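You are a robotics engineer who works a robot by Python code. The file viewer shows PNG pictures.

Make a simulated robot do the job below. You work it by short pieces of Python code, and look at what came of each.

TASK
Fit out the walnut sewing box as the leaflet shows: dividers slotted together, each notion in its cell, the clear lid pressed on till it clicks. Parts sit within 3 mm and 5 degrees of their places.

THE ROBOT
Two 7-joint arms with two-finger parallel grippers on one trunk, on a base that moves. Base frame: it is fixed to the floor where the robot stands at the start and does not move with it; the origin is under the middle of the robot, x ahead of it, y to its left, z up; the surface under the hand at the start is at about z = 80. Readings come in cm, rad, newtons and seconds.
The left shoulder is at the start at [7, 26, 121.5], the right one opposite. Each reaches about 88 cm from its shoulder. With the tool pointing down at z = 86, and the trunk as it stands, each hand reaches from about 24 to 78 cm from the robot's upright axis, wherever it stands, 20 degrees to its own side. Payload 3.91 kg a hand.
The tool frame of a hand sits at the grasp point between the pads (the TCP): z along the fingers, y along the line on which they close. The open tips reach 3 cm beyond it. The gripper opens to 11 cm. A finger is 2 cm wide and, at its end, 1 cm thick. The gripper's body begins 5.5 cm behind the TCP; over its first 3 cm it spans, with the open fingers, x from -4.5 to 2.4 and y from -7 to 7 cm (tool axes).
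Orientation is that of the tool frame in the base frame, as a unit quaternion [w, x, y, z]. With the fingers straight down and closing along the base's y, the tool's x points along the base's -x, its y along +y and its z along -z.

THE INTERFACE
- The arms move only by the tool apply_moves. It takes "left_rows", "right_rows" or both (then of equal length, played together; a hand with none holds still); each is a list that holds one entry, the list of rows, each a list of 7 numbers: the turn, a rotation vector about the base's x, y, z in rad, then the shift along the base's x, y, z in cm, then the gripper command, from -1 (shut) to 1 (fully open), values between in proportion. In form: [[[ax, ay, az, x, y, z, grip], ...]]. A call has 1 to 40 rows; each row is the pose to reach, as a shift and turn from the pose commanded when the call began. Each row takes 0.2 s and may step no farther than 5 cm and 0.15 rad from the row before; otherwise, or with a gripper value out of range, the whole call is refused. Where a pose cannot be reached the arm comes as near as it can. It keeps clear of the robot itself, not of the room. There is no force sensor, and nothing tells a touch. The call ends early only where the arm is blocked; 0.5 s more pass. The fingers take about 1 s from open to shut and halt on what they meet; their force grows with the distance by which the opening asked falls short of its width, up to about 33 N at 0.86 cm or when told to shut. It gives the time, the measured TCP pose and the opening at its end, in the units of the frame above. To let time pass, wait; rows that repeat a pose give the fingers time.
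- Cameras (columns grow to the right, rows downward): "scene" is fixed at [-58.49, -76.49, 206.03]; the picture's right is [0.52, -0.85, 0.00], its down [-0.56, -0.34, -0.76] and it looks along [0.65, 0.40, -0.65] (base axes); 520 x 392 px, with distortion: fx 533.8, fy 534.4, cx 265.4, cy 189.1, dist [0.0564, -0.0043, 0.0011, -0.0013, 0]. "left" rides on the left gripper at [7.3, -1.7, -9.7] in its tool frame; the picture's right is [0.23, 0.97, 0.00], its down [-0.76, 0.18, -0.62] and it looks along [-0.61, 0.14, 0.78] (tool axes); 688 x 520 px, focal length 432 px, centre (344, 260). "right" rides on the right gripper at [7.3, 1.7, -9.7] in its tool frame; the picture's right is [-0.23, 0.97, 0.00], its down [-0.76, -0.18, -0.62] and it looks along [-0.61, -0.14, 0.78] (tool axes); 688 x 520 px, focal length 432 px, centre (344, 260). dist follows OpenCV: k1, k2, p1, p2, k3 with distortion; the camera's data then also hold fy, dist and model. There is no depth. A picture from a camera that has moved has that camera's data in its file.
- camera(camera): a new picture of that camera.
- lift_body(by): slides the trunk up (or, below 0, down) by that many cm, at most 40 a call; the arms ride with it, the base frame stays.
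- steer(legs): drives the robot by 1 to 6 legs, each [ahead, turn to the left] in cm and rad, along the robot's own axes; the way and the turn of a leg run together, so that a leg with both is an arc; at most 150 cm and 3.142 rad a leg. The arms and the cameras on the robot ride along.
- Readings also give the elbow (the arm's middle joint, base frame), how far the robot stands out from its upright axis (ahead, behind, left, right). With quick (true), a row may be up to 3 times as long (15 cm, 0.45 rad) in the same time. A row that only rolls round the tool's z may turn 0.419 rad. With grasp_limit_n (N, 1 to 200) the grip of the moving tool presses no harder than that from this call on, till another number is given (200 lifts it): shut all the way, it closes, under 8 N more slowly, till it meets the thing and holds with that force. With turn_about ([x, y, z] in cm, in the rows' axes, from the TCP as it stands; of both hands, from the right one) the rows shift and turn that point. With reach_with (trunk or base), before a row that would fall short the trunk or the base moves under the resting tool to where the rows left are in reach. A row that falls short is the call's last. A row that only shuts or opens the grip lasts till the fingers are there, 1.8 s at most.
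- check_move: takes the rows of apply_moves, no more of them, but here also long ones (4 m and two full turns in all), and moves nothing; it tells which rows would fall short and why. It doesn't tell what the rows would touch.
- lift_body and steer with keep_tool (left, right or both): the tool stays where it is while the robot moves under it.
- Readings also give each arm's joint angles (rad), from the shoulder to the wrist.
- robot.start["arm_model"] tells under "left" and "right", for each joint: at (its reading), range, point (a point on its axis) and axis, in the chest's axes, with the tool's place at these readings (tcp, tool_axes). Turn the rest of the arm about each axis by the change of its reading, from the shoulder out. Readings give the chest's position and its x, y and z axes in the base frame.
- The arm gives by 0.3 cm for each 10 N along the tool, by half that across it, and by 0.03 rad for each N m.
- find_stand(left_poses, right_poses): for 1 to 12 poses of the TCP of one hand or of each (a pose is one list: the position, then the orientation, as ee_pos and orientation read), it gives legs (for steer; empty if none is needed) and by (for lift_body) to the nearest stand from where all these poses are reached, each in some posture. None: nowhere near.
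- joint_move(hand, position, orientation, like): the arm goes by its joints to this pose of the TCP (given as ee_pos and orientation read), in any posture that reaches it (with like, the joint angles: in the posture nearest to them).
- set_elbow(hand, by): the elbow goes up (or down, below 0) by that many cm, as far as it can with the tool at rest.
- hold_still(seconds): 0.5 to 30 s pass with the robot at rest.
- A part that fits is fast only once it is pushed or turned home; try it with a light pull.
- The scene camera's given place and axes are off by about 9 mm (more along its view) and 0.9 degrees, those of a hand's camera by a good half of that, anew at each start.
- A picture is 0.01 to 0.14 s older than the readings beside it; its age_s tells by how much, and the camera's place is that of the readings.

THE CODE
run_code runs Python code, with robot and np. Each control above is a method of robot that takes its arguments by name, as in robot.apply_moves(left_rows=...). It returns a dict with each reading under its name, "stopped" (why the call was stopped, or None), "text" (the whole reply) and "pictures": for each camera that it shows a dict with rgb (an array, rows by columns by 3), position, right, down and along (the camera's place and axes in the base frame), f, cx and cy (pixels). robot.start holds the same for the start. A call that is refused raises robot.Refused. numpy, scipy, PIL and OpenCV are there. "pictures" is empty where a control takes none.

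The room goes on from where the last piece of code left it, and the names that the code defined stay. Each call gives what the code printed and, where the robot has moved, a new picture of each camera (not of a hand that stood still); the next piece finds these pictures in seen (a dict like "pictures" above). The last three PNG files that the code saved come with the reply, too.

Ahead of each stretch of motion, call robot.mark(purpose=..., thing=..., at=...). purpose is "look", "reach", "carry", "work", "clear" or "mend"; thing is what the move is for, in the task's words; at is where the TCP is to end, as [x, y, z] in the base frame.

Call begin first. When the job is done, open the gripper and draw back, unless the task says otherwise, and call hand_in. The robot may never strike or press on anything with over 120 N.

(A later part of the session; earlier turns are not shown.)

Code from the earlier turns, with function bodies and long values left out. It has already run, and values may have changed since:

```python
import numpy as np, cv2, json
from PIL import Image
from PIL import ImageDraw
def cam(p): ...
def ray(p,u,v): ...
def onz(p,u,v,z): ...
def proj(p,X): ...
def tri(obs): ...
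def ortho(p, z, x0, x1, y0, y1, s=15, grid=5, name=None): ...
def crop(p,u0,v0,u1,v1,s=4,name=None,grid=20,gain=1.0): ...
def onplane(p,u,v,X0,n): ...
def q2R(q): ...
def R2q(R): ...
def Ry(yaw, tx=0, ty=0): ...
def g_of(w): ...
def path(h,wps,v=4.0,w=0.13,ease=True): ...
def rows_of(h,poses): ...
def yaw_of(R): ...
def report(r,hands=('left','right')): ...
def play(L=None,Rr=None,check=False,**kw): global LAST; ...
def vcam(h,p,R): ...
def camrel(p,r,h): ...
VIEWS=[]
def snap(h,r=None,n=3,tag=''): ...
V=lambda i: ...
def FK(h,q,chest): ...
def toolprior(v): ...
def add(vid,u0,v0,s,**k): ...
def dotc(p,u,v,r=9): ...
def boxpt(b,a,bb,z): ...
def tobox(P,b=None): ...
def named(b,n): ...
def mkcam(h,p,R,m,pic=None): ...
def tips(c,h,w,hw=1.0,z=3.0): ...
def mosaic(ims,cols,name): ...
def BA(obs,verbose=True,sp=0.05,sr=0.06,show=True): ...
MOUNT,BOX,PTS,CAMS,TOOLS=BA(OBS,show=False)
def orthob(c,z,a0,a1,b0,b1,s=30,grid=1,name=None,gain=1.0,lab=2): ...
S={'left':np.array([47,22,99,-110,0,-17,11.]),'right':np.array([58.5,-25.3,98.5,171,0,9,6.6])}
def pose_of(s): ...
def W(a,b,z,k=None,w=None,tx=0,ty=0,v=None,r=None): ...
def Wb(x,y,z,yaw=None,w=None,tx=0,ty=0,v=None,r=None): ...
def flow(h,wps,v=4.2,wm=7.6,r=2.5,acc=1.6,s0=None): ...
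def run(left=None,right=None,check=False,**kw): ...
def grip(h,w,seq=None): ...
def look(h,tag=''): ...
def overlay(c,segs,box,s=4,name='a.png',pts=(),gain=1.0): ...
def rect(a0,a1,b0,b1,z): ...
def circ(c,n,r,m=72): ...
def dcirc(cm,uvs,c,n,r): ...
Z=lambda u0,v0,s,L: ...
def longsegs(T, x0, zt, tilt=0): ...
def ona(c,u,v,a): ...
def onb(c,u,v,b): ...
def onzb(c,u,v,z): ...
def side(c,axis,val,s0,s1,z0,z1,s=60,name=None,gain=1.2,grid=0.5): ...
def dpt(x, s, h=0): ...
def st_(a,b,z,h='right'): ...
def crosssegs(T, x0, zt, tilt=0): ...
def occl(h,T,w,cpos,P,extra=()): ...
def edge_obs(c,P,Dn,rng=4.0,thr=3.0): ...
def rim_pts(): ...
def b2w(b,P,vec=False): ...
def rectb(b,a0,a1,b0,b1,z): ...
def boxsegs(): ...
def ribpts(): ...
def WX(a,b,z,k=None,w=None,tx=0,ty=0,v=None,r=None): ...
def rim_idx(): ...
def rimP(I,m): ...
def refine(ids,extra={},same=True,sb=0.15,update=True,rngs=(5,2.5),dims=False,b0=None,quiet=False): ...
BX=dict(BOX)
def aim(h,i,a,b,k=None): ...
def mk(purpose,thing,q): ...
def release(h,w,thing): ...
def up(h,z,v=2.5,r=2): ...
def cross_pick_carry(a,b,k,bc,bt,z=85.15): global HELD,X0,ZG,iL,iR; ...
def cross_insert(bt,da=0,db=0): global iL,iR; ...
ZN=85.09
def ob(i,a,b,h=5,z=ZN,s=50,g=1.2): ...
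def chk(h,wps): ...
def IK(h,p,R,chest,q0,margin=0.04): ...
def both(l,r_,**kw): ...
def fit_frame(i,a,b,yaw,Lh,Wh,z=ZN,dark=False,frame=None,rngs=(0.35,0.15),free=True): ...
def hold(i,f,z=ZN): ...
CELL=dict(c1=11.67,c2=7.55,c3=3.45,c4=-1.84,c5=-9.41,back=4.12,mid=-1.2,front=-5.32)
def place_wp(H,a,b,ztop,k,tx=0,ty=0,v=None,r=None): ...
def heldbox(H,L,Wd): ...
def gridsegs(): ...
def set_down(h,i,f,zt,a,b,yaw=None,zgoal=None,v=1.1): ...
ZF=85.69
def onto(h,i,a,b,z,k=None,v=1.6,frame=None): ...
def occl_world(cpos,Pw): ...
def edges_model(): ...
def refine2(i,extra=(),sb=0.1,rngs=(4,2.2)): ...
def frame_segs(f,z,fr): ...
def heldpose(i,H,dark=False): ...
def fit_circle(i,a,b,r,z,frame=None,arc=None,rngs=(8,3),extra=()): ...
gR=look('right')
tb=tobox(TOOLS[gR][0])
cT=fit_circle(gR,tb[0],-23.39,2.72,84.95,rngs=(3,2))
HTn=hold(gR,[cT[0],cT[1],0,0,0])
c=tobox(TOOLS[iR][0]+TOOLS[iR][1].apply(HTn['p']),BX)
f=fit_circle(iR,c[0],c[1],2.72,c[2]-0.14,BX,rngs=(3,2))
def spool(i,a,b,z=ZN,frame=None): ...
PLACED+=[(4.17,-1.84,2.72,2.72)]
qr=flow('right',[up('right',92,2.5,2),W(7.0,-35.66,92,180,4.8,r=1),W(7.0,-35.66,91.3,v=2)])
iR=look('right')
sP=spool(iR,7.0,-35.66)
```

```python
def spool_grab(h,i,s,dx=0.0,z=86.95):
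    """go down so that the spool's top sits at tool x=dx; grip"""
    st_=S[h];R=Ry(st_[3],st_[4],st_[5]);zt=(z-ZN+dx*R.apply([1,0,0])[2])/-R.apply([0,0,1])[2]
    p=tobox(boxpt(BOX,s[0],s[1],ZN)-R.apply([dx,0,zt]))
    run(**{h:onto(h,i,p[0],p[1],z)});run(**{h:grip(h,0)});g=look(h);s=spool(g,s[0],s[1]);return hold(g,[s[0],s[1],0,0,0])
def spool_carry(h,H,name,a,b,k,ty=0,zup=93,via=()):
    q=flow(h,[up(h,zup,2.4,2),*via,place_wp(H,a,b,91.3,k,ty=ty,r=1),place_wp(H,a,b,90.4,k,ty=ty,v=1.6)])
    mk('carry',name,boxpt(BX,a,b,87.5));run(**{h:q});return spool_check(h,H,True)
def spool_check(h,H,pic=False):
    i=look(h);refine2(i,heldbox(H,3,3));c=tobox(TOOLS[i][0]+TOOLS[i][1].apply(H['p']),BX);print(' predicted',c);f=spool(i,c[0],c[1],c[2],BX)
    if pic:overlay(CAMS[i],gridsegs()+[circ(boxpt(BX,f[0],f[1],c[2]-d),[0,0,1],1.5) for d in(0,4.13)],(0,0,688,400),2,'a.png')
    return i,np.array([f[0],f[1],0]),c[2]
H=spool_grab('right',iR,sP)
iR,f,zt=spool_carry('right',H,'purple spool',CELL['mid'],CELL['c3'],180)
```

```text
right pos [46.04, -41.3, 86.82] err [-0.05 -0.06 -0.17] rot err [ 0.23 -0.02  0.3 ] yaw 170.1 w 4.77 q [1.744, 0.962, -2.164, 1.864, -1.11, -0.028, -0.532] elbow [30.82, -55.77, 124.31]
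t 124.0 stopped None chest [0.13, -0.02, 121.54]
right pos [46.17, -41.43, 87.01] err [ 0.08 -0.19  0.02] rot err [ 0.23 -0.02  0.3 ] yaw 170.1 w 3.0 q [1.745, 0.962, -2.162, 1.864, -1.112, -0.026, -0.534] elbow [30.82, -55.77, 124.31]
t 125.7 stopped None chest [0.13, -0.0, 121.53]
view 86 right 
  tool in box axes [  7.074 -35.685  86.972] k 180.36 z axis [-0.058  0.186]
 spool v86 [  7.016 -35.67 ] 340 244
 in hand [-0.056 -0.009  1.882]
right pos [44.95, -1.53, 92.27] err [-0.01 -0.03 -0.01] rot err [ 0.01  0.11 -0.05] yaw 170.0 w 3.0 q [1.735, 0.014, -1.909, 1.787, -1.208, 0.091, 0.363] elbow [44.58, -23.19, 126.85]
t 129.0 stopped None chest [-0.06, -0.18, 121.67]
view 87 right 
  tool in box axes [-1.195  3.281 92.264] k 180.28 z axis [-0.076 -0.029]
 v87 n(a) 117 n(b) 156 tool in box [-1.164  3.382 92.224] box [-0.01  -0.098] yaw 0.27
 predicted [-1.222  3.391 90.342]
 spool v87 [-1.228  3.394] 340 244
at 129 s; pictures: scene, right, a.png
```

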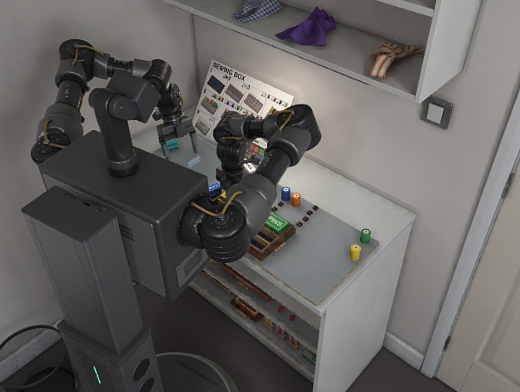

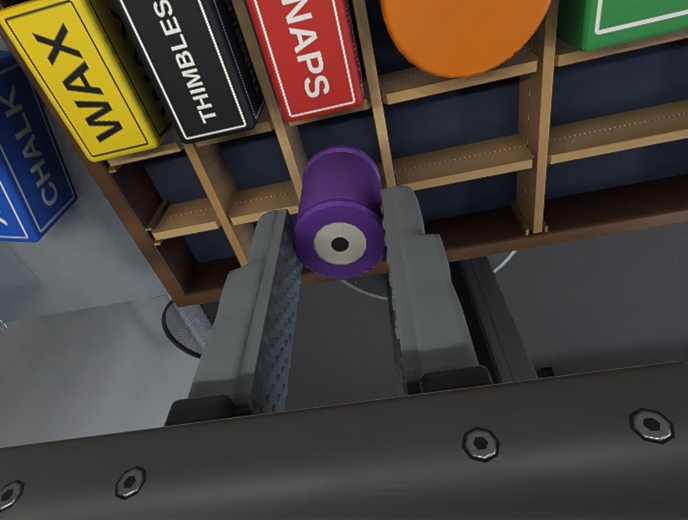

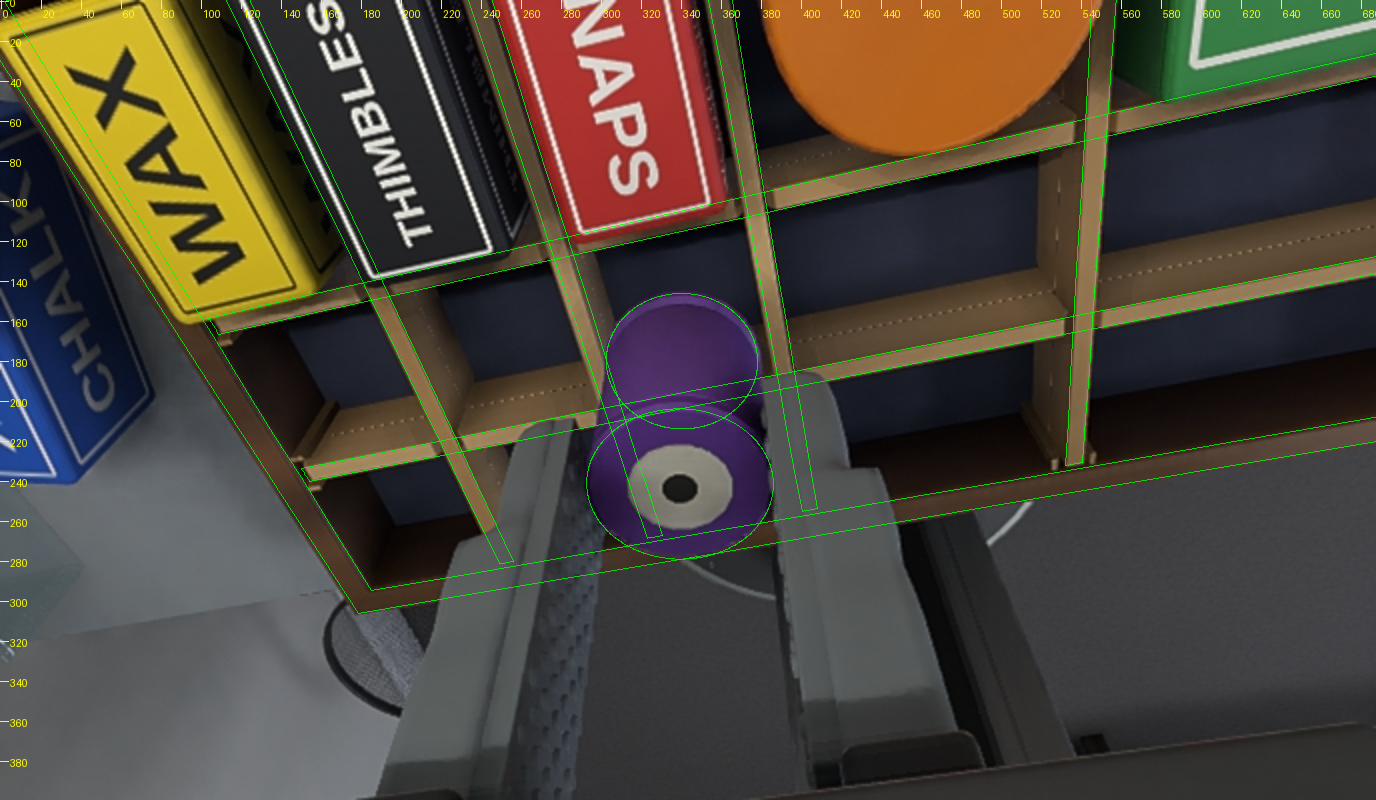

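```python
def spool_place(h,H,i,f,zt,a,b,name,w=3.7):
    run(**{h:set_down(h,i,f,zt,a,b)});j,f2,z2=spool_check(h,H);ee=VIEWS[j]['ee'][2]-S[h][2]
    ok=abs(z2-ZF)<0.16 and np.hypot(f2[0]-a,f2[1]-b)<0.22
    print('seated' if ok else 'CHECK',f2,z2,'z err %.2f'%ee)
    if ok:PLACED.append((f2[0],f2[1],1.5,1.5));release(h,w,name)
    return ok
def spool_hover(h,s,k,name,dx=0,w=4.4,ty=0,zt=92,zh=91.2,via=()):
    R=Ry(BOX['yaw']+k,0,ty);p=tobox(boxpt(BOX,s[0],s[1],ZN)-R.apply([dx,0,1.86]))
    q=flow(h,[up(h,zt,2.5,2),*via,W(p[0],p[1],zt,k,w,ty=ty,r=1),W(p[0],p[1],zh,ty=ty,v=2)]);mk('reach',name,boxpt(BOX,p[0],p[1],87));run(**{h:q});i=look(h);return i,spool(i,s[0],s[1])
if spool_place('right',H,iR,f,zt,CELL['mid'],CELL['c3'],'purple spool'):
    iR,s=spool_hover('right',(19.09,-1.5),144,'blue spool',dx=0.4)
```

```text
shift [0.037 0.05 ] turn 0.00 dz -4.75
right pos [45.09, -1.45, 87.56] err [ 0.09 -0.    0.03] rot err [ 0.02  0.23 -0.05] yaw 170.0 w 3.0 q [1.644, -0.002, -1.963, 1.726, -1.173, 0.014, 0.319] elbow [44.87, -23.07, 123.12]
t 130.3 stopped None chest [-0.11, -0.15, 121.67]
view 88 right 
  tool in box axes [-1.101  3.354 87.55 ] k 180.23 z axis [-0.096 -0.041]
 v88 n(a) 93 n(b) 111 tool in box [-1.104  3.452 87.557] box [ 0.012 -0.094] yaw 0.28
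 predicted [-1.163  3.46  85.675]
 spool v88 [-1.169  3.463] 340 244
seated [-1.169  3.463  0.   ] 85.67549189894748 z err 0.03
right pos [44.96, -1.45, 87.44] err [-0.04 -0.   -0.09] rot err [ 0.01  0.11 -0.05] yaw 170.0 w 3.7 q [1.642, -0.002, -1.963, 1.728, -1.173, 0.012, 0.321] elbow [44.88, -23.14, 123.04]
t 131.7 stopped None chest [-0.09, -0.14, 121.66]
right pos [63.72, -9.56, 91.2] err [-0.03 -0.02  0.  ] rot err [ 0.06 -0.15 -0.09] yaw 133.7 w 4.37 q [1.663, 0.0, -2.044, 0.949, -1.227, 0.342, 0.223] elbow [44.57, -23.22, 123.9]
t 134.6 stopped None chest [0.05, 0.16, 121.81]
view 89 right 
  tool in box axes [18.76  -1.231 91.237] k 143.95 z axis [0.229 0.032]
 spool v89 [19.073 -1.474] 339 170
at 135 s; pictures: scene, right
```

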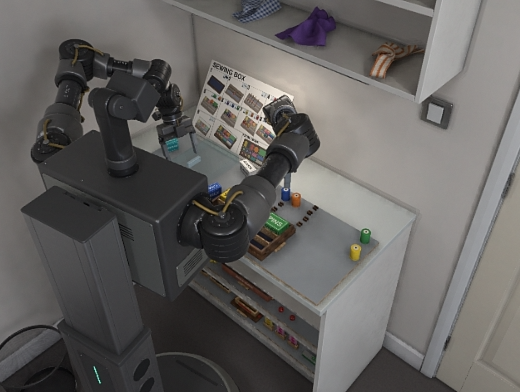

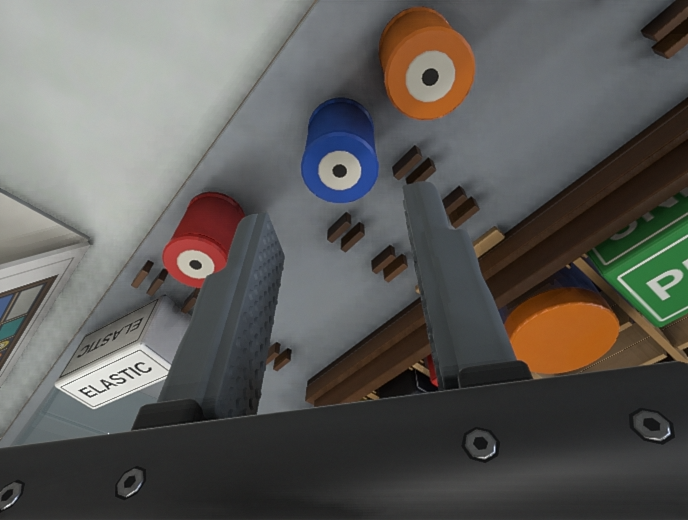

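```python
H=spool_grab('right',iR,s,dx=0.4)
iR,f,zt=spool_carry('right',H,'blue spool',CELL['mid'],CELL['c2'],144)
def finger_map(h,i,f,zt,a,b,w,name='b.png',view=None):
    """top view: finger footprints (at opening w) once the held thing is at (a,b), against the placed things"""
    p,R=TOOLS[i];d=np.array([a-f[0],b-f[1]]);I=Image.new('RGB',(900,560),'white');D=ImageDraw.Draw(I);T=lambda q:(450-q[1]*30,280-q[0]*30);mn=9
    D.rectangle([T((7.2,13.53)),T((-7.2,-13.53))],outline='brown')
    polys=[]
    for sg in(-1,1):
        C=np.array([[x,sg*y,z] for x,y,z in[(-1,w/2,2.4),(1,w/2,2.4),(1,w/2+1.07,2.4),(-1,w/2+1.07,2.4)]]);Q=tobox(p+R.apply(C),BX)[:,:2]+d;D.polygon([T(q) for q in Q],outline='red');polys.append(np.concatenate([np.linspace(Q[k],Q[(k+1)%4],30) for k in range(4)]))
    Q=np.concatenate(polys)
    for A_,B_,ha,hb in PLACED:
        if ha==hb:D.ellipse([T((A_+ha,B_+hb)),T((A_-ha,B_-hb))],outline='blue');dd=np.hypot(Q[:,0]-A_,Q[:,1]-B_)-ha
        else:D.rectangle([T((A_+ha,B_+hb)),T((A_-ha,B_-hb))],outline='blue');e=np.abs(Q-[A_,B_])-[ha,hb];dd=np.linalg.norm(np.maximum(e,0),axis=1)+np.minimum(e.max(1),0)
        if dd.min()<1:print('  finger gap to',round(A_,1),round(B_,1),'%.2f'%dd.min())
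    if name:I.save(name)
finger_map('right',iR,f,zt,CELL['mid'],CELL['c2'],3.5)
```

```text
right pos [63.61, -9.54, 86.93] err [-0.14 -0.02 -0.01] rot err [-0.09 -0.21 -0.09] yaw 133.7 w 4.37 q [1.587, -0.016, -2.068, 0.899, -1.176, 0.311, 0.209] elbow [44.83, -22.82, 120.86]
t 135.9 stopped None chest [0.06, 0.14, 121.81]
right pos [63.79, -9.39, 87.13] err [0.04 0.13 0.19] rot err [-0.15 -0.06 -0.09] yaw 133.7 w 2.98 q [1.587, -0.019, -2.07, 0.892, -1.178, 0.316, 0.206] elbow [44.68, -22.69, 120.77]
t 137.2 stopped None chest [0.05, 0.15, 121.81]
view 90 right 
  tool in box axes [18.756 -1.133 87.088] k 143.96 z axis [ 0.152 -0.096]
 spool v90 [19.111 -1.385] 336 230
 in hand [ 0.429 -0.004  1.999]
right pos [45.35, 2.96, 92.51] err [0.04 0.09 0.11] rot err [-0.17  0.19  0.1 ] yaw 134.2 w 2.98 q [1.735, -0.098, -1.897, 1.655, -1.218, 0.14, 0.977] elbow [43.6, -19.17, 126.91]
t 139.7 stopped None chest [0.02, -0.04, 121.6]
view 91 right 
  tool in box axes [-1.6    7.734 92.479] k 144.44 z axis [-0.199 -0.149]
 v91 n(a) 90 n(b) 70 tool in box [-1.691  7.718 92.367] box [ 0.095 -0.008] yaw 0.25
 predicted [-1.348  7.465 90.367]
 spool v91 [-1.343  7.462] 336 229
  finger gap to 4.1 7.5 0.65
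  finger gap to 4.2 11.6 0.81
  finger gap to -1.2 3.5 0.41
at 140 s; pictures: scene, right, a.png, b.png
```

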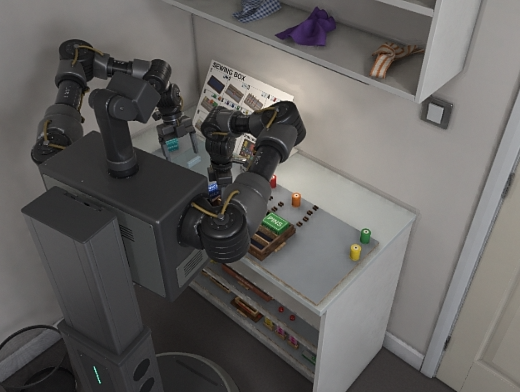

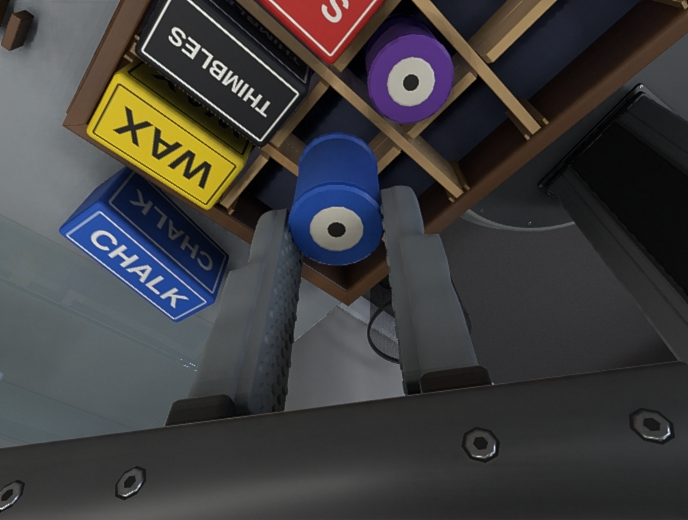

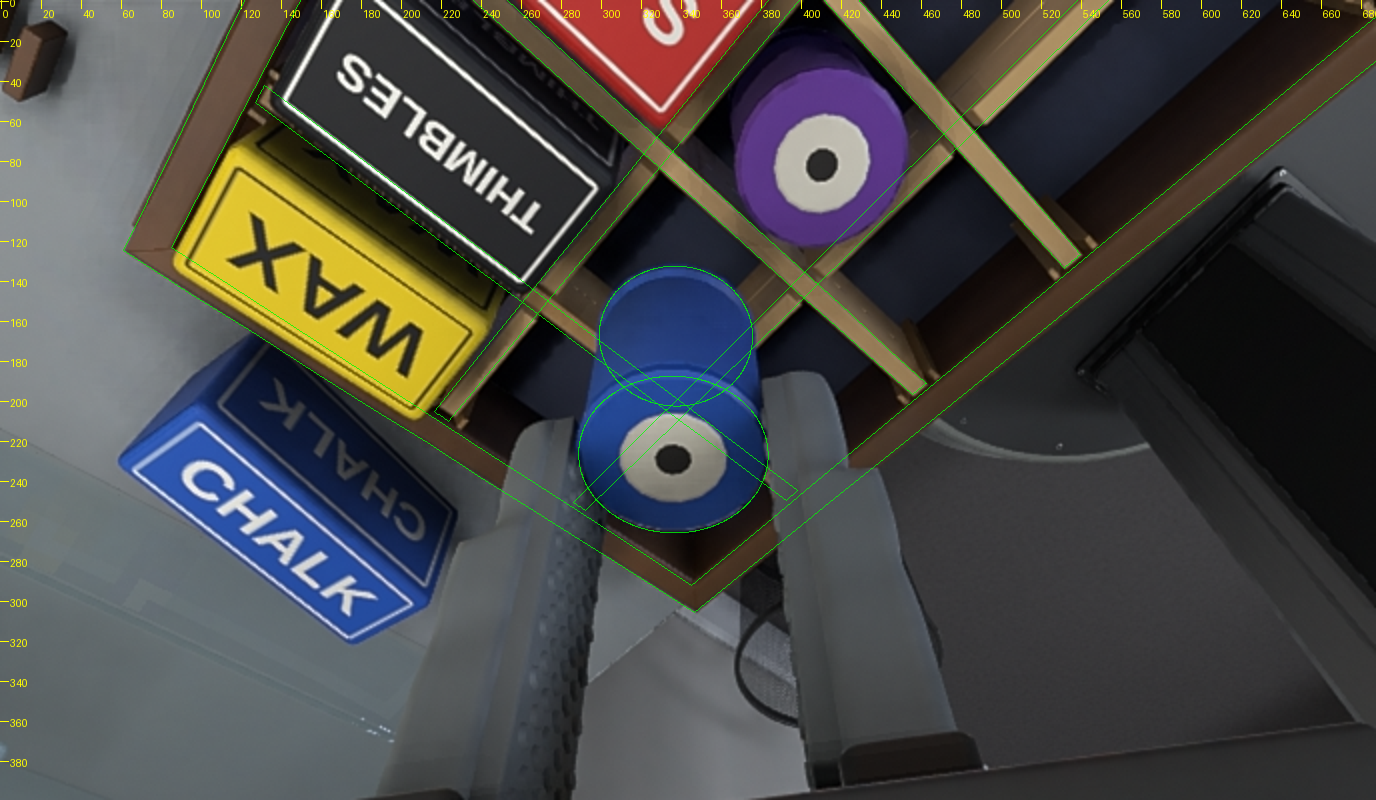

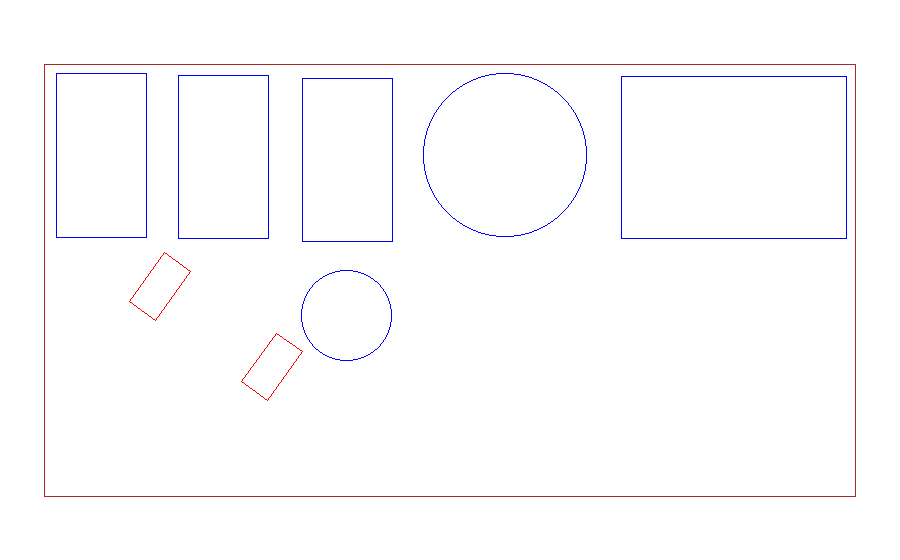

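```python
if spool_place('right',H,iR,f,zt,CELL['mid'],CELL['c2'],'blue spool',w=3.5):
    iR,s=spool_hover('right',(20.36,-33.6),144,'green spool',dx=0.4,w=4.6)
```

```text
shift [0.156 0.062] turn 0.00 dz -4.78
right pos [45.38, 2.88, 87.57] err [-0.09 -0.06 -0.05] rot err [ 0.06 -0.15  0.1 ] yaw 134.2 w 2.98 q [1.655, -0.115, -1.97, 1.604, -1.159, 0.068, 0.946] elbow [44.55, -18.84, 123.49]
t 141.1 stopped None chest [-0.01, 0.0, 121.61]
view 92 right 
  tool in box axes [-1.486  7.73  87.637] k 144.37 z axis [0.15 0.07]
 v92 n(a) 87 n(b) 78 tool in box [-1.501  7.737 87.643] box [ 0.061 -0.003] yaw 0.25
 predicted [-1.146  7.492 85.644]
 spool v92 [-1.142  7.488] 336 229
seated [-1.142  7.488  0.   ] 85.6438925746508 z err -0.05
right pos [45.5, 3.01, 87.6] err [ 0.03  0.07 -0.02] rot err [ 0.06 -0.15  0.1 ] yaw 134.2 w 3.51 q [1.653, -0.117, -1.97, 1.6, -1.159, 0.068, 0.942] elbow [44.55, -18.84, 123.49]
t 142.4 stopped None chest [-0.0, -0.02, 121.6]
right pos [59.38, -41.42, 91.28] err [ 0.04 -0.06  0.08] rot err [-0.41 -0.08  0.12] yaw 133.9 w 4.65 q [1.778, 0.674, -2.194, 1.304, -1.136, 0.278, -0.126] elbow [37.86, -47.67, 126.44]
t 146.3 stopped None chest [0.05, -0.01, 121.7]
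view 93 right 
  tool in box axes [ 20.082 -33.43   91.265] k 144.18 z axis [ 0.072 -0.314]
 spool v93 [ 20.395 -33.647] 338 171
at 146 s; pictures: scene, right
```

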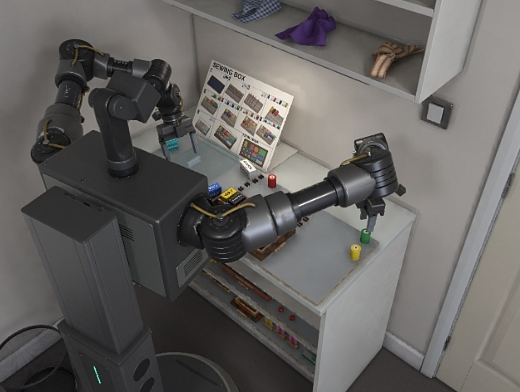

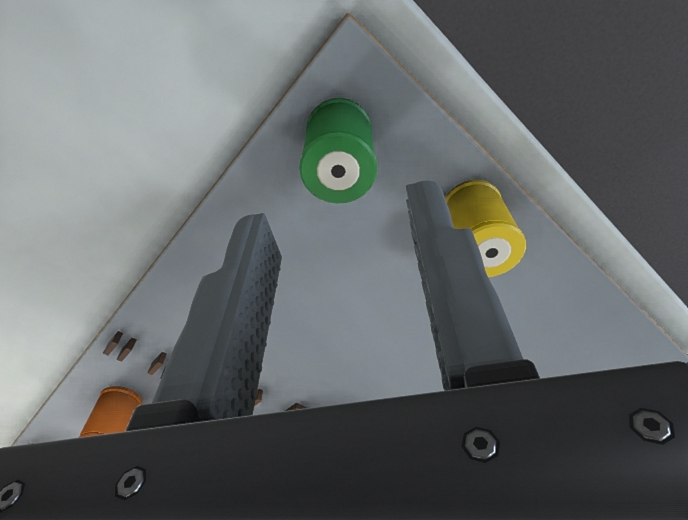

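```python
chk('right',[WX(-1.5,11.9,93,144),WX(-1.5,11.9,87.5,144)])
H=spool_grab('right',iR,s,dx=0.4)
iR,f,zt=spool_carry('right',H,'green spool',CELL['mid'],CELL['c1'],144,zup=93.3)
finger_map('right',iR,f,zt,CELL['mid'],CELL['c1'],3.5,name=None)
```

```text
right [46.1, 7.0, 87.5] every row is in reach
right pos [59.39, -41.5, 86.79] err [ 0.05 -0.13 -0.12] rot err [-0.41 -0.08  0.12] yaw 133.9 w 4.65 q [1.684, 0.658, -2.19, 1.253, -1.072, 0.246, -0.136] elbow [38.44, -47.08, 123.55]
t 147.4 stopped None chest [0.07, -0.02, 121.71]
right pos [59.42, -41.35, 86.84] err [ 0.08  0.02 -0.07] rot err [-0.36  0.03  0.12] yaw 133.9 w 2.97 q [1.684, 0.656, -2.19, 1.251, -1.073, 0.248, -0.136] elbow [38.44, -47.08, 123.55]
t 148.9 stopped None chest [0.05, -0.01, 121.71]
view 94 right 
  tool in box axes [ 20.117 -33.367  86.885] k 144.16 z axis [-0.   -0.32]
 spool v94 [ 20.442 -33.628] 337 234
 in hand [0.411 0.013 1.797]
right pos [46.23, 6.92, 92.21] err [ 0.11 -0.09  0.01] rot err [ 0.26  0.02 -0.13] yaw 133.9 w 2.97 q [1.73, -0.202, -1.906, 1.496, -1.211, 0.18, 0.937] elbow [43.38, -15.5, 126.08]
t 152.8 stopped None chest [0.03, -0.03, 121.43]
view 95 right 
  tool in box axes [-1.426 11.851 92.208] k 144.17 z axis [0.021 0.269]
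 v95 n(a) 59 n(b) 84 tool in box [-1.402 11.852 92.219] box [0.042 0.004] yaw 0.29
 predicted [-1.077 11.608 90.421]
 spool v95 [-1.076 11.617] 337 234
  finger gap to 4.2 11.6 0.68
  finger gap to -1.1 7.5 0.49
at 153 s; pictures: scene, right, a.png
```

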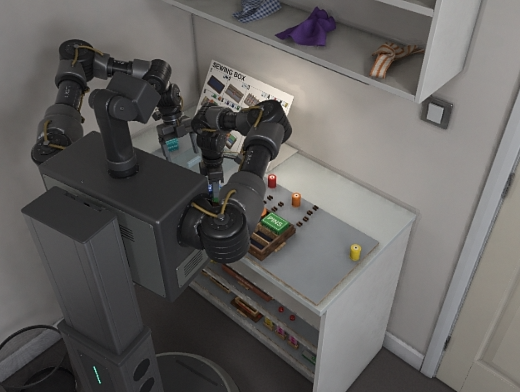

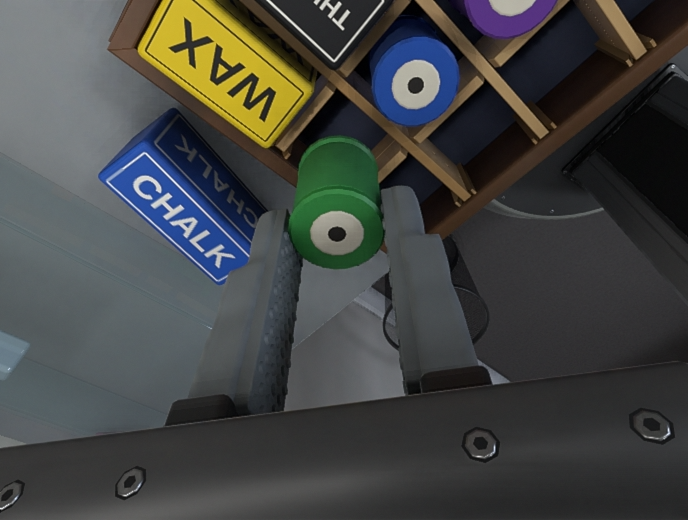

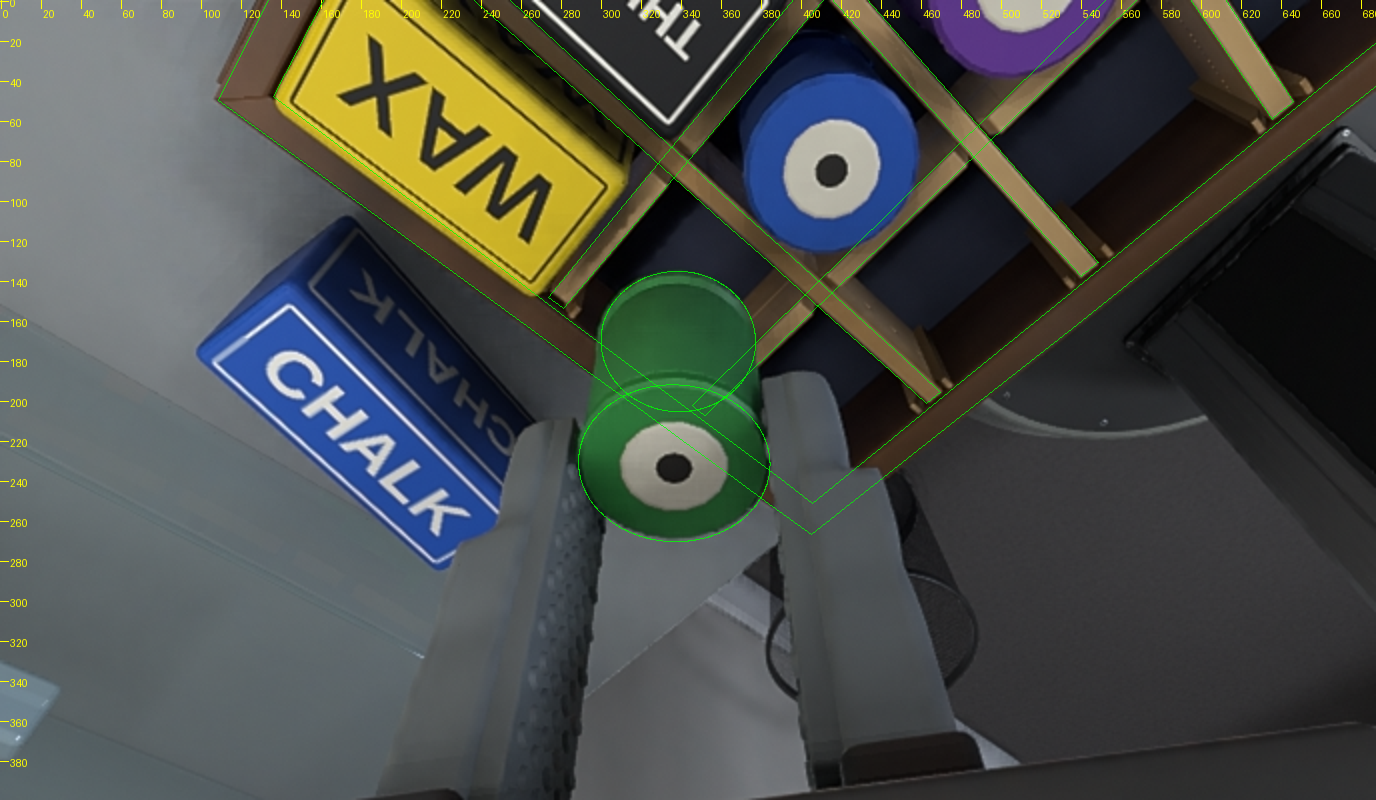

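```python
if spool_place('right',H,iR,f,zt,CELL['mid'],11.66,'green spool',w=3.5):
    iR,s=spool_hover('right',(12.48,-35.16),140,'yellow spool',dx=0.3,w=4.6)
```

```text
shift [-0.114  0.063] turn 0.00 dz -4.83
right pos [46.14, 7.22, 87.53] err [0.14 0.15 0.16] rot err [ 0.26  0.02 -0.23] yaw 133.8 w 2.97 q [1.646, -0.23, -1.988, 1.442, -1.145, 0.126, 0.916] elbow [43.24, -14.5, 123.26]
t 154.1 stopped None chest [-0.02, 0.01, 121.67]
view 96 right 
  tool in box axes [-1.569 12.07  87.488] k 144.13 z axis [-0.008  0.232]
 v96 n(a) 44 n(b) 55 tool in box [-1.574 12.03  87.469] box [0.042 0.034] yaw 0.17
 predicted [-1.25  11.786 85.671]
 spool v96 [-1.256 11.808] 337 234
seated [-1.256 11.808  0.   ] 85.670877414394 z err 0.16
right pos [46.0, 7.18, 87.24] err [-0.    0.11 -0.13] rot err [-0.   -0.   -0.13] yaw 133.9 w 3.47 q [1.644, -0.236, -1.991, 1.431, -1.147, 0.131, 0.913] elbow [43.03, -14.52, 123.02]
t 154.7 stopped None chest [-0.01, 0.01, 121.66]
right pos [51.49, -41.56, 91.15] err [ 0.1   0.   -0.05] rot err [-0.1  -0.21  0.22] yaw 130.0 w 4.56 q [1.852, 0.862, -2.197, 1.702, -1.14, 0.122, 0.112] elbow [32.98, -53.1, 127.21]
t 158.6 stopped None chest [0.02, 0.0, 121.47]
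view 97 right 
  tool in box axes [ 12.326 -34.942  91.184] k 140.24 z axis [ 0.292 -0.08 ]
 spool v97 [ 12.533 -35.215] 341 172
at 159 s; pictures: scene, right
```

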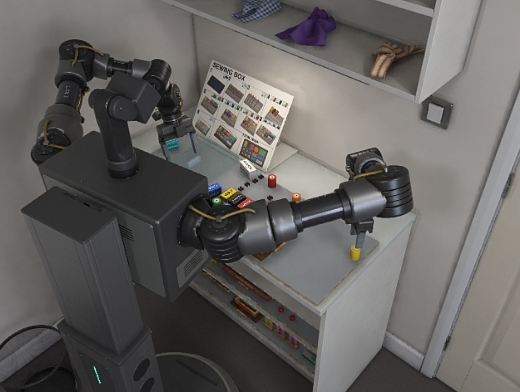

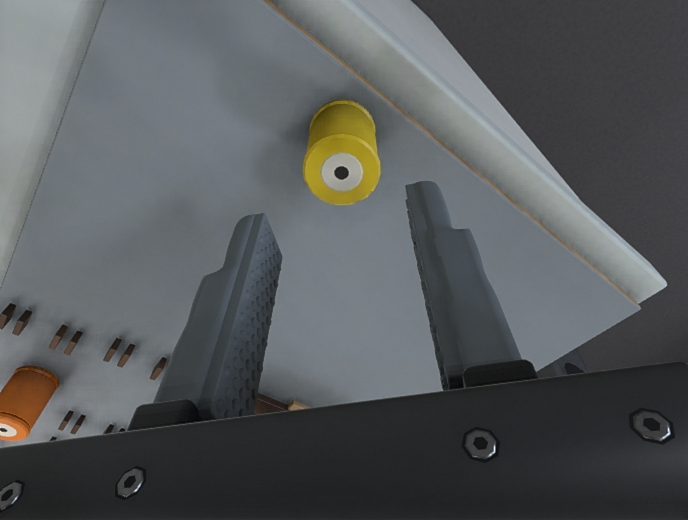

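```python
H=spool_grab('right',iR,s,dx=0.3)
iR,f,zt=spool_carry('right',H,'yellow spool',CELL['front'],CELL['c3'],140)
finger_map('right',iR,f,zt,CELL['front'],CELL['c3'],3.6,name=None)
for n,(a,b) in dict(purple=(-1.2,3.45),blue=(-1.2,7.55),green=(-1.2,11.7)).items():print(n);spool(iR,a,b,ZF,BX)
```

```text
right pos [51.53, -41.64, 86.93] err [ 0.16 -0.01 -0.04] rot err [-0.15 -0.06  0.22] yaw 130.0 w 4.56 q [1.724, 0.859, -2.154, 1.644, -1.1, 0.063, 0.073] elbow [33.74, -53.07, 124.21]
t 159.9 stopped None chest [-0.08, -0.01, 121.65]
right pos [51.46, -41.71, 86.85] err [ 0.09 -0.08 -0.12] rot err [-0.15 -0.06  0.22] yaw 130.0 w 2.97 q [1.724, 0.86, -2.154, 1.648, -1.1, 0.063, 0.073] elbow [33.74, -53.07, 124.21]
t 161.2 stopped None chest [-0.1, 0.0, 121.65]
view 98 right 
  tool in box axes [ 12.266 -35.086  86.909] k 140.28 z axis [ 0.075 -0.107]
 spool v98 [ 12.466 -35.27 ] 338 237
 in hand [0.268 0.012 1.82 ]
right pos [40.96, -0.41, 92.27] err [0.21 0.01 0.05] rot err [-0.15 -0.06  0.04] yaw 130.0 w 2.97 q [1.761, -0.031, -1.915, 1.911, -1.182, 0.065, 1.225] elbow [44.26, -21.95, 127.69]
t 164.7 stopped None chest [0.1, -0.02, 121.41]
view 99 right 
  tool in box axes [-5.342  3.682 92.231] k 140.18 z axis [ 0.134 -0.094]
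 v99 n(a) 75 n(b) 36 tool in box [-5.432  3.724 92.225] box [ 0.092 -0.   ] yaw 0.31
 predicted [-5.231  3.539 90.405]
 spool v99 [-5.233  3.55 ] 338 237
  finger gap to -1.2 3.5 0.92
purple
 spool v99 [-1.227  3.354] 255 104
blue
 spool v99 [-1.111  7.432] 203 182
green
 spool v99 [-1.286 11.778] 165 251
at 165 s; pictures: scene, right, a.png
```

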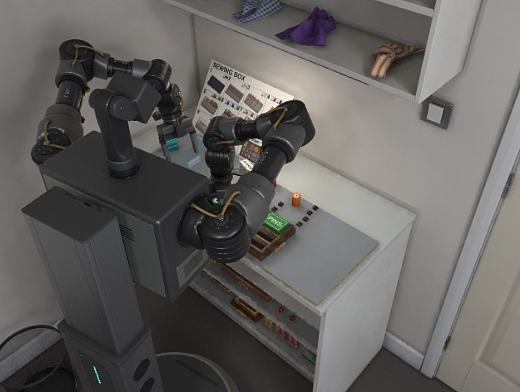

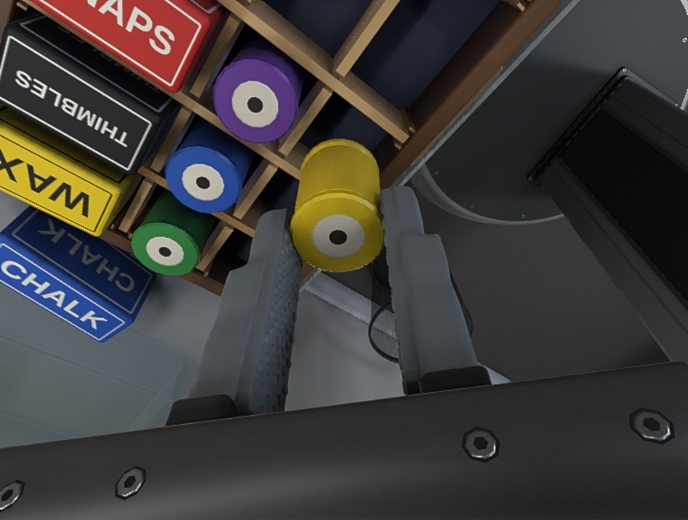

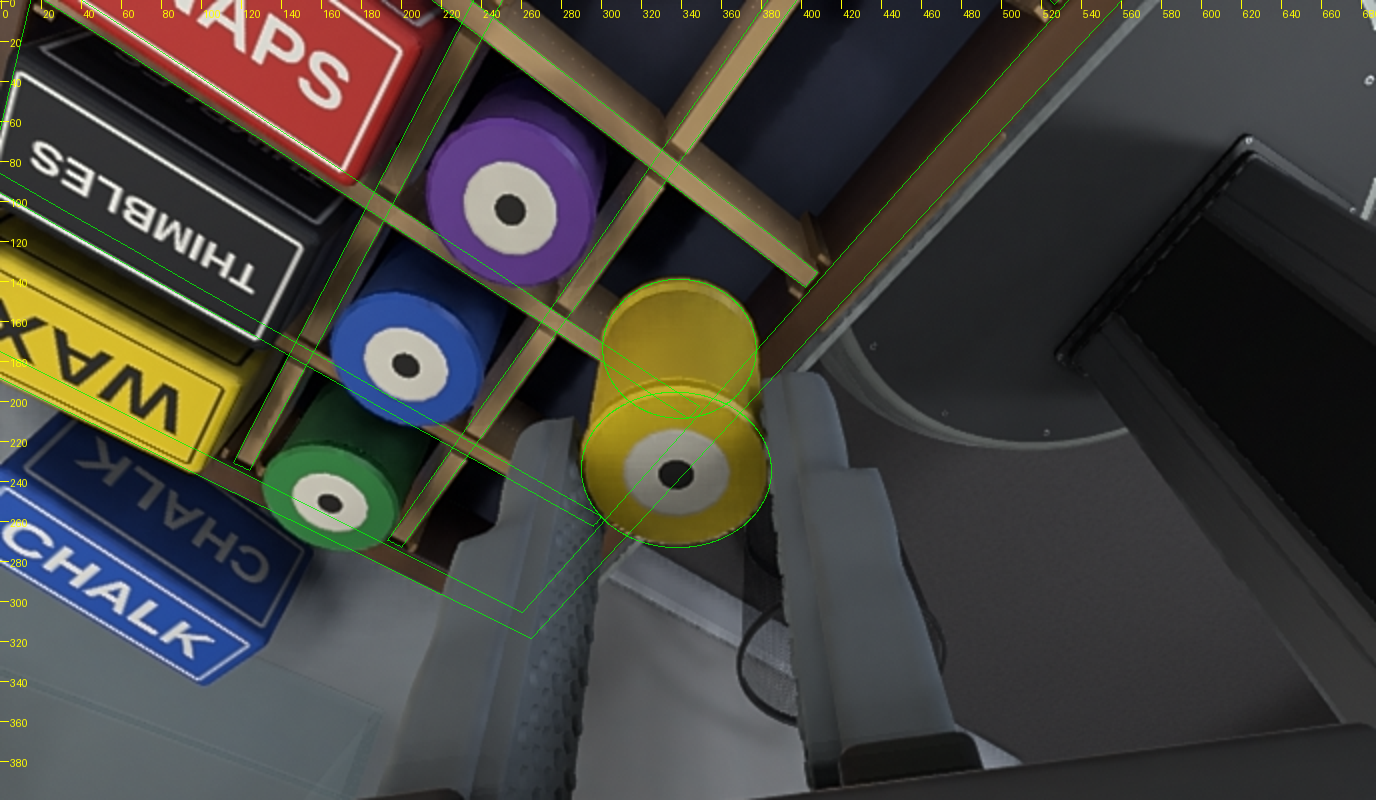

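```python
def spool_place(h,H,i,f,zt,a,b,name,w=3.6):
    run(**{h:set_down(h,i,f,zt,a,b)});j,f2,z2=spool_check(h,H);ee=VIEWS[j]['ee'][2]-S[h][2]
    ok=abs(z2-ZF)<0.16 and np.hypot(f2[0]-a,f2[1]-b)<0.16
    print('seated' if ok else 'CHECK',f2,z2,'z err %.2f'%ee)
    if ok:PLACED.append((f2[0],f2[1],1.5,1.5));release(h,w,name)
    return ok
if spool_place('right',H,iR,f,zt,-5.31,CELL['c3'],'yellow spool'):
    iR,s=spool_hover('right',(19.07,-6.22),137,'orange spool',dx=0.3,w=4.6)
```

```text
shift [-0.093 -0.085] turn 0.00 dz -4.82
right pos [40.7, -0.48, 87.49] err [0.04 0.03 0.09] rot err [-0.2  -0.16  0.04] yaw 130.0 w 2.97 q [1.669, -0.051, -1.991, 1.859, -1.14, -0.023, 1.185] elbow [44.66, -21.28, 124.04]
t 166.0 stopped None chest [-0.02, 0.03, 121.69]
view 100 right 
  tool in box axes [-5.54   3.572 87.479] k 140.22 z axis [ 0.144 -0.203]
 v100 n(a) 82 n(b) 36 tool in box [-5.518  3.63  87.489] box [ 0.023 -0.02 ] yaw 0.32
 predicted [-5.317  3.442 85.67 ]
 spool v100 [-5.32   3.452] 338 237
seated [-5.32   3.452  0.   ] 85.67006094602718 z err 0.09
right pos [40.71, -0.5, 87.39] err [ 0.05  0.01 -0.01] rot err [-0.15 -0.31  0.04] yaw 130.0 w 3.53 q [1.667, -0.051, -1.993, 1.861, -1.14, -0.03, 1.187] elbow [44.75, -21.57, 124.01]
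t 166.5 stopped None chest [-0.01, 0.03, 121.67]
right pos [63.04, -14.24, 91.22] err [ 0.04 -0.01  0.02] rot err [-0.   -0.    0.19] yaw 127.0 w 4.59 q [1.742, 0.115, -2.173, 1.152, -1.094, 0.384, 0.433] elbow [44.75, -27.8, 125.95]
t 169.4 stopped None chest [0.23, -0.09, 121.53]
view 101 right 
  tool in box axes [18.928 -6.049 91.248] k 137.22 z axis [ 0.002 -0.053]
 spool v101 [19.166 -6.262] 339 172
at 169 s; pictures: scene, right
```

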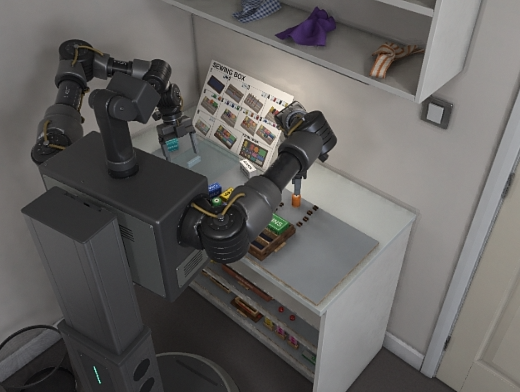

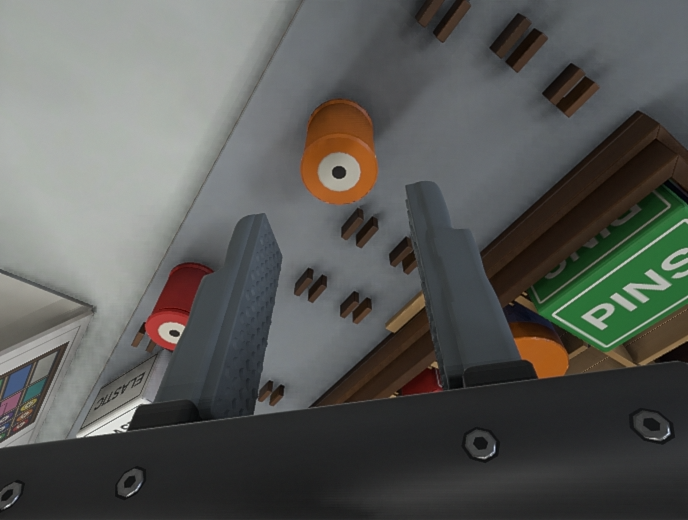

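```python
H=spool_grab('right',iR,s,dx=0.3)
iR,f,zt=spool_carry('right',H,'orange spool',CELL['front'],CELL['c2'],137,zup=93.3)
finger_map('right',iR,f,zt,CELL['front'],CELL['c2'],3.6,name=None)
```

```text
right pos [63.0, -14.3, 87.02] err [-0.05 -0.03  0.09] rot err [-0.   -0.    0.19] yaw 127.0 w 4.59 q [1.66, 0.098, -2.19, 1.094, -1.051, 0.347, 0.414] elbow [44.92, -27.29, 122.86]
t 170.7 stopped None chest [0.23, -0.08, 121.53]
right pos [63.02, -14.3, 87.01] err [-0.03 -0.03  0.08] rot err [-0.1   0.05  0.19] yaw 127.0 w 2.96 q [1.66, 0.098, -2.19, 1.091, -1.052, 0.349, 0.412] elbow [44.92, -27.29, 122.86]
t 172.4 stopped None chest [0.23, -0.09, 121.53]
view 102 right 
  tool in box axes [18.965 -6.079 87.014] k 137.25 z axis [-0.024 -0.034]
 spool v102 [19.121 -6.189] 337 237
 in hand [ 0.189 -0.027  1.924]
right pos [41.39, 3.4, 92.2] err [-0.05 -0.08 -0.12] rot err [-0.1   0.05 -0.12] yaw 127.0 w 2.96 q [1.759, -0.12, -1.901, 1.785, -1.189, 0.112, 1.251] elbow [43.68, -18.45, 127.36]
t 175.1 stopped None chest [0.1, -0.09, 121.2]
view 103 right 
  tool in box axes [-5.473  7.517 92.231] k 137.15 z axis [-0.077 -0.095]
 v103 n(a) 47 n(b) 35 tool in box [-5.468  7.544 92.23 ] box [ 0.032 -0.004] yaw 0.30
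 predicted [-5.315  7.431 90.306]
 spool v103 [-5.324  7.431] 338 237
  finger gap to -1.1 7.5 0.77
  finger gap to -5.3 3.5 0.49
at 175 s; pictures: scene, right, a.png
```

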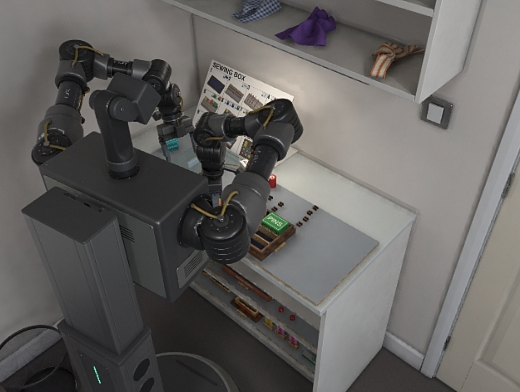

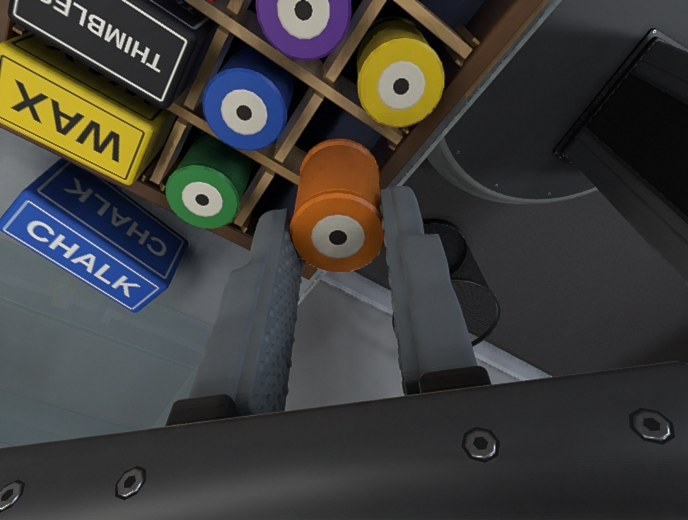

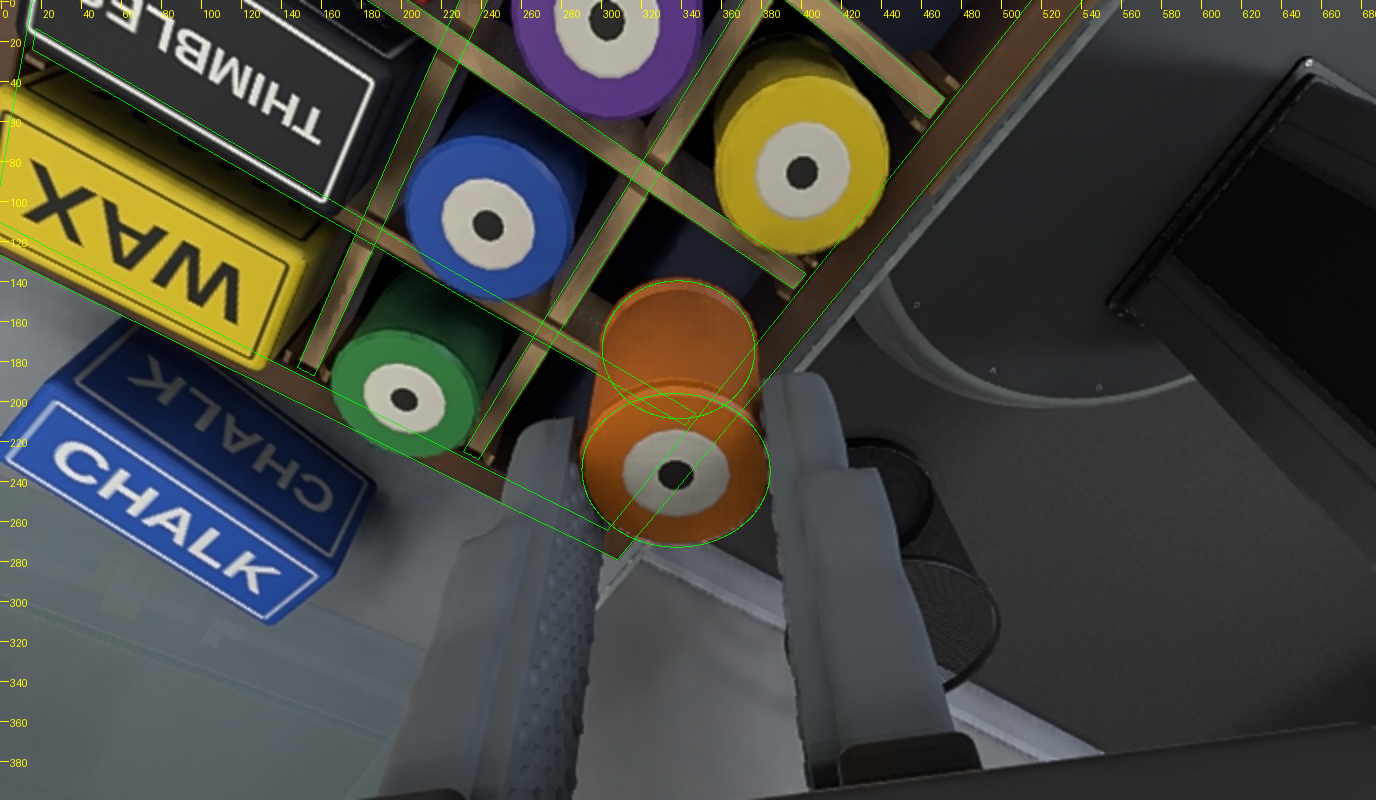

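```python
ok=spool_place('right',H,iR,f,zt,-5.31,7.53,'orange spool')
for k,ty in[(180,9),(195,9),(170,10)]:
    chk('right',[W(20.5,6.4,92,k,ty=ty),W(20.5,6.4,87,k,ty=ty),W(20.5,6.4,93,k,ty=ty),WX(-5.6,12,93,137,ty=ty),WX(-5.6,12,87.5,137,ty=ty)])
```

```text
shift [0.031 0.095] turn 0.00 dz -4.72
right pos [41.52, 3.6, 87.58] err [ 0.05  0.03 -0.03] rot err [-0.1   0.05 -0.02] yaw 127.1 w 2.96 q [1.665, -0.141, -1.963, 1.724, -1.155, 0.033, 1.208] elbow [44.13, -17.83, 123.48]
t 176.5 stopped None chest [0.01, 0.09, 121.16]
view 104 right 
  tool in box axes [-5.443  7.757 87.565] k 137.24 z axis [-0.072 -0.037]
 v104 n(a) 56 n(b) 20 tool in box [-5.41   7.746 87.54 ] box [0.012 0.027] yaw 0.28
 predicted [-5.256  7.635 85.616]
 spool v104 [-5.266  7.635] 338 237
seated [-5.266  7.635  0.   ] 85.61569720406962 z err -0.03
right pos [41.49, 3.57, 87.62] err [ 0.02 -0.    0.01] rot err [-0.1   0.05 -0.02] yaw 127.1 w 3.57 q [1.667, -0.141, -1.962, 1.726, -1.157, 0.033, 1.208] elbow [44.13, -17.83, 123.48]
t 177.6 stopped None chest [0.01, 0.08, 121.16]
right [42.1, 7.8, 87.5] every row is in reach
right [42.1, 7.8, 87.5] every row is in reach
right [42.1, 7.8, 87.5] every row is in reach
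at 178 s; pictures: scene, right
```

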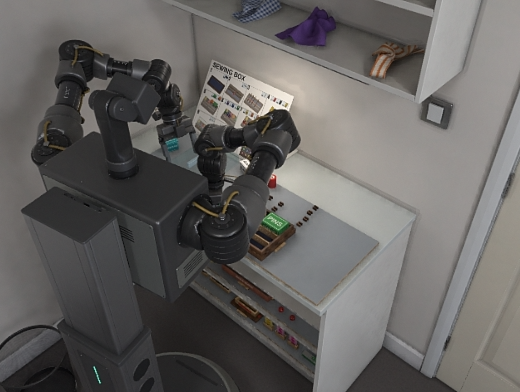

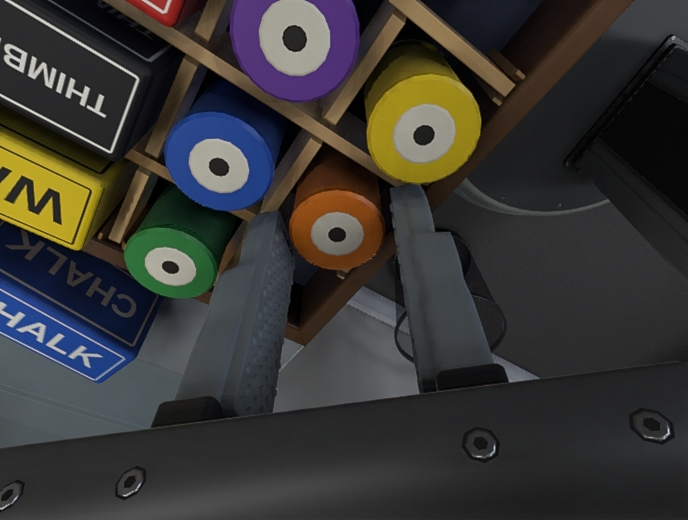

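```python
iR,s=spool_hover('right',(21.0,6.51),185,'red spool',dx=0.3,w=4.6,ty=9)
```

```text
right pos [66.75, -2.27, 91.0] err [ 0.01 -0.04 -0.2 ] rot err [ 0.17 -0.08  0.01] yaw 174.8 w 4.55 q [1.672, -0.213, -2.225, 0.784, -1.058, 0.389, -0.363] elbow [43.79, -15.61, 123.64]
t 180.3 stopped None chest [0.09, -0.0, 121.45]
view 105 right 
  tool in box axes [20.465  6.443 91.018] k 185.02 z axis [9.021 0.957]
 spool v105 [20.949  6.494] 343 192
at 180 s; pictures: scene, right
```

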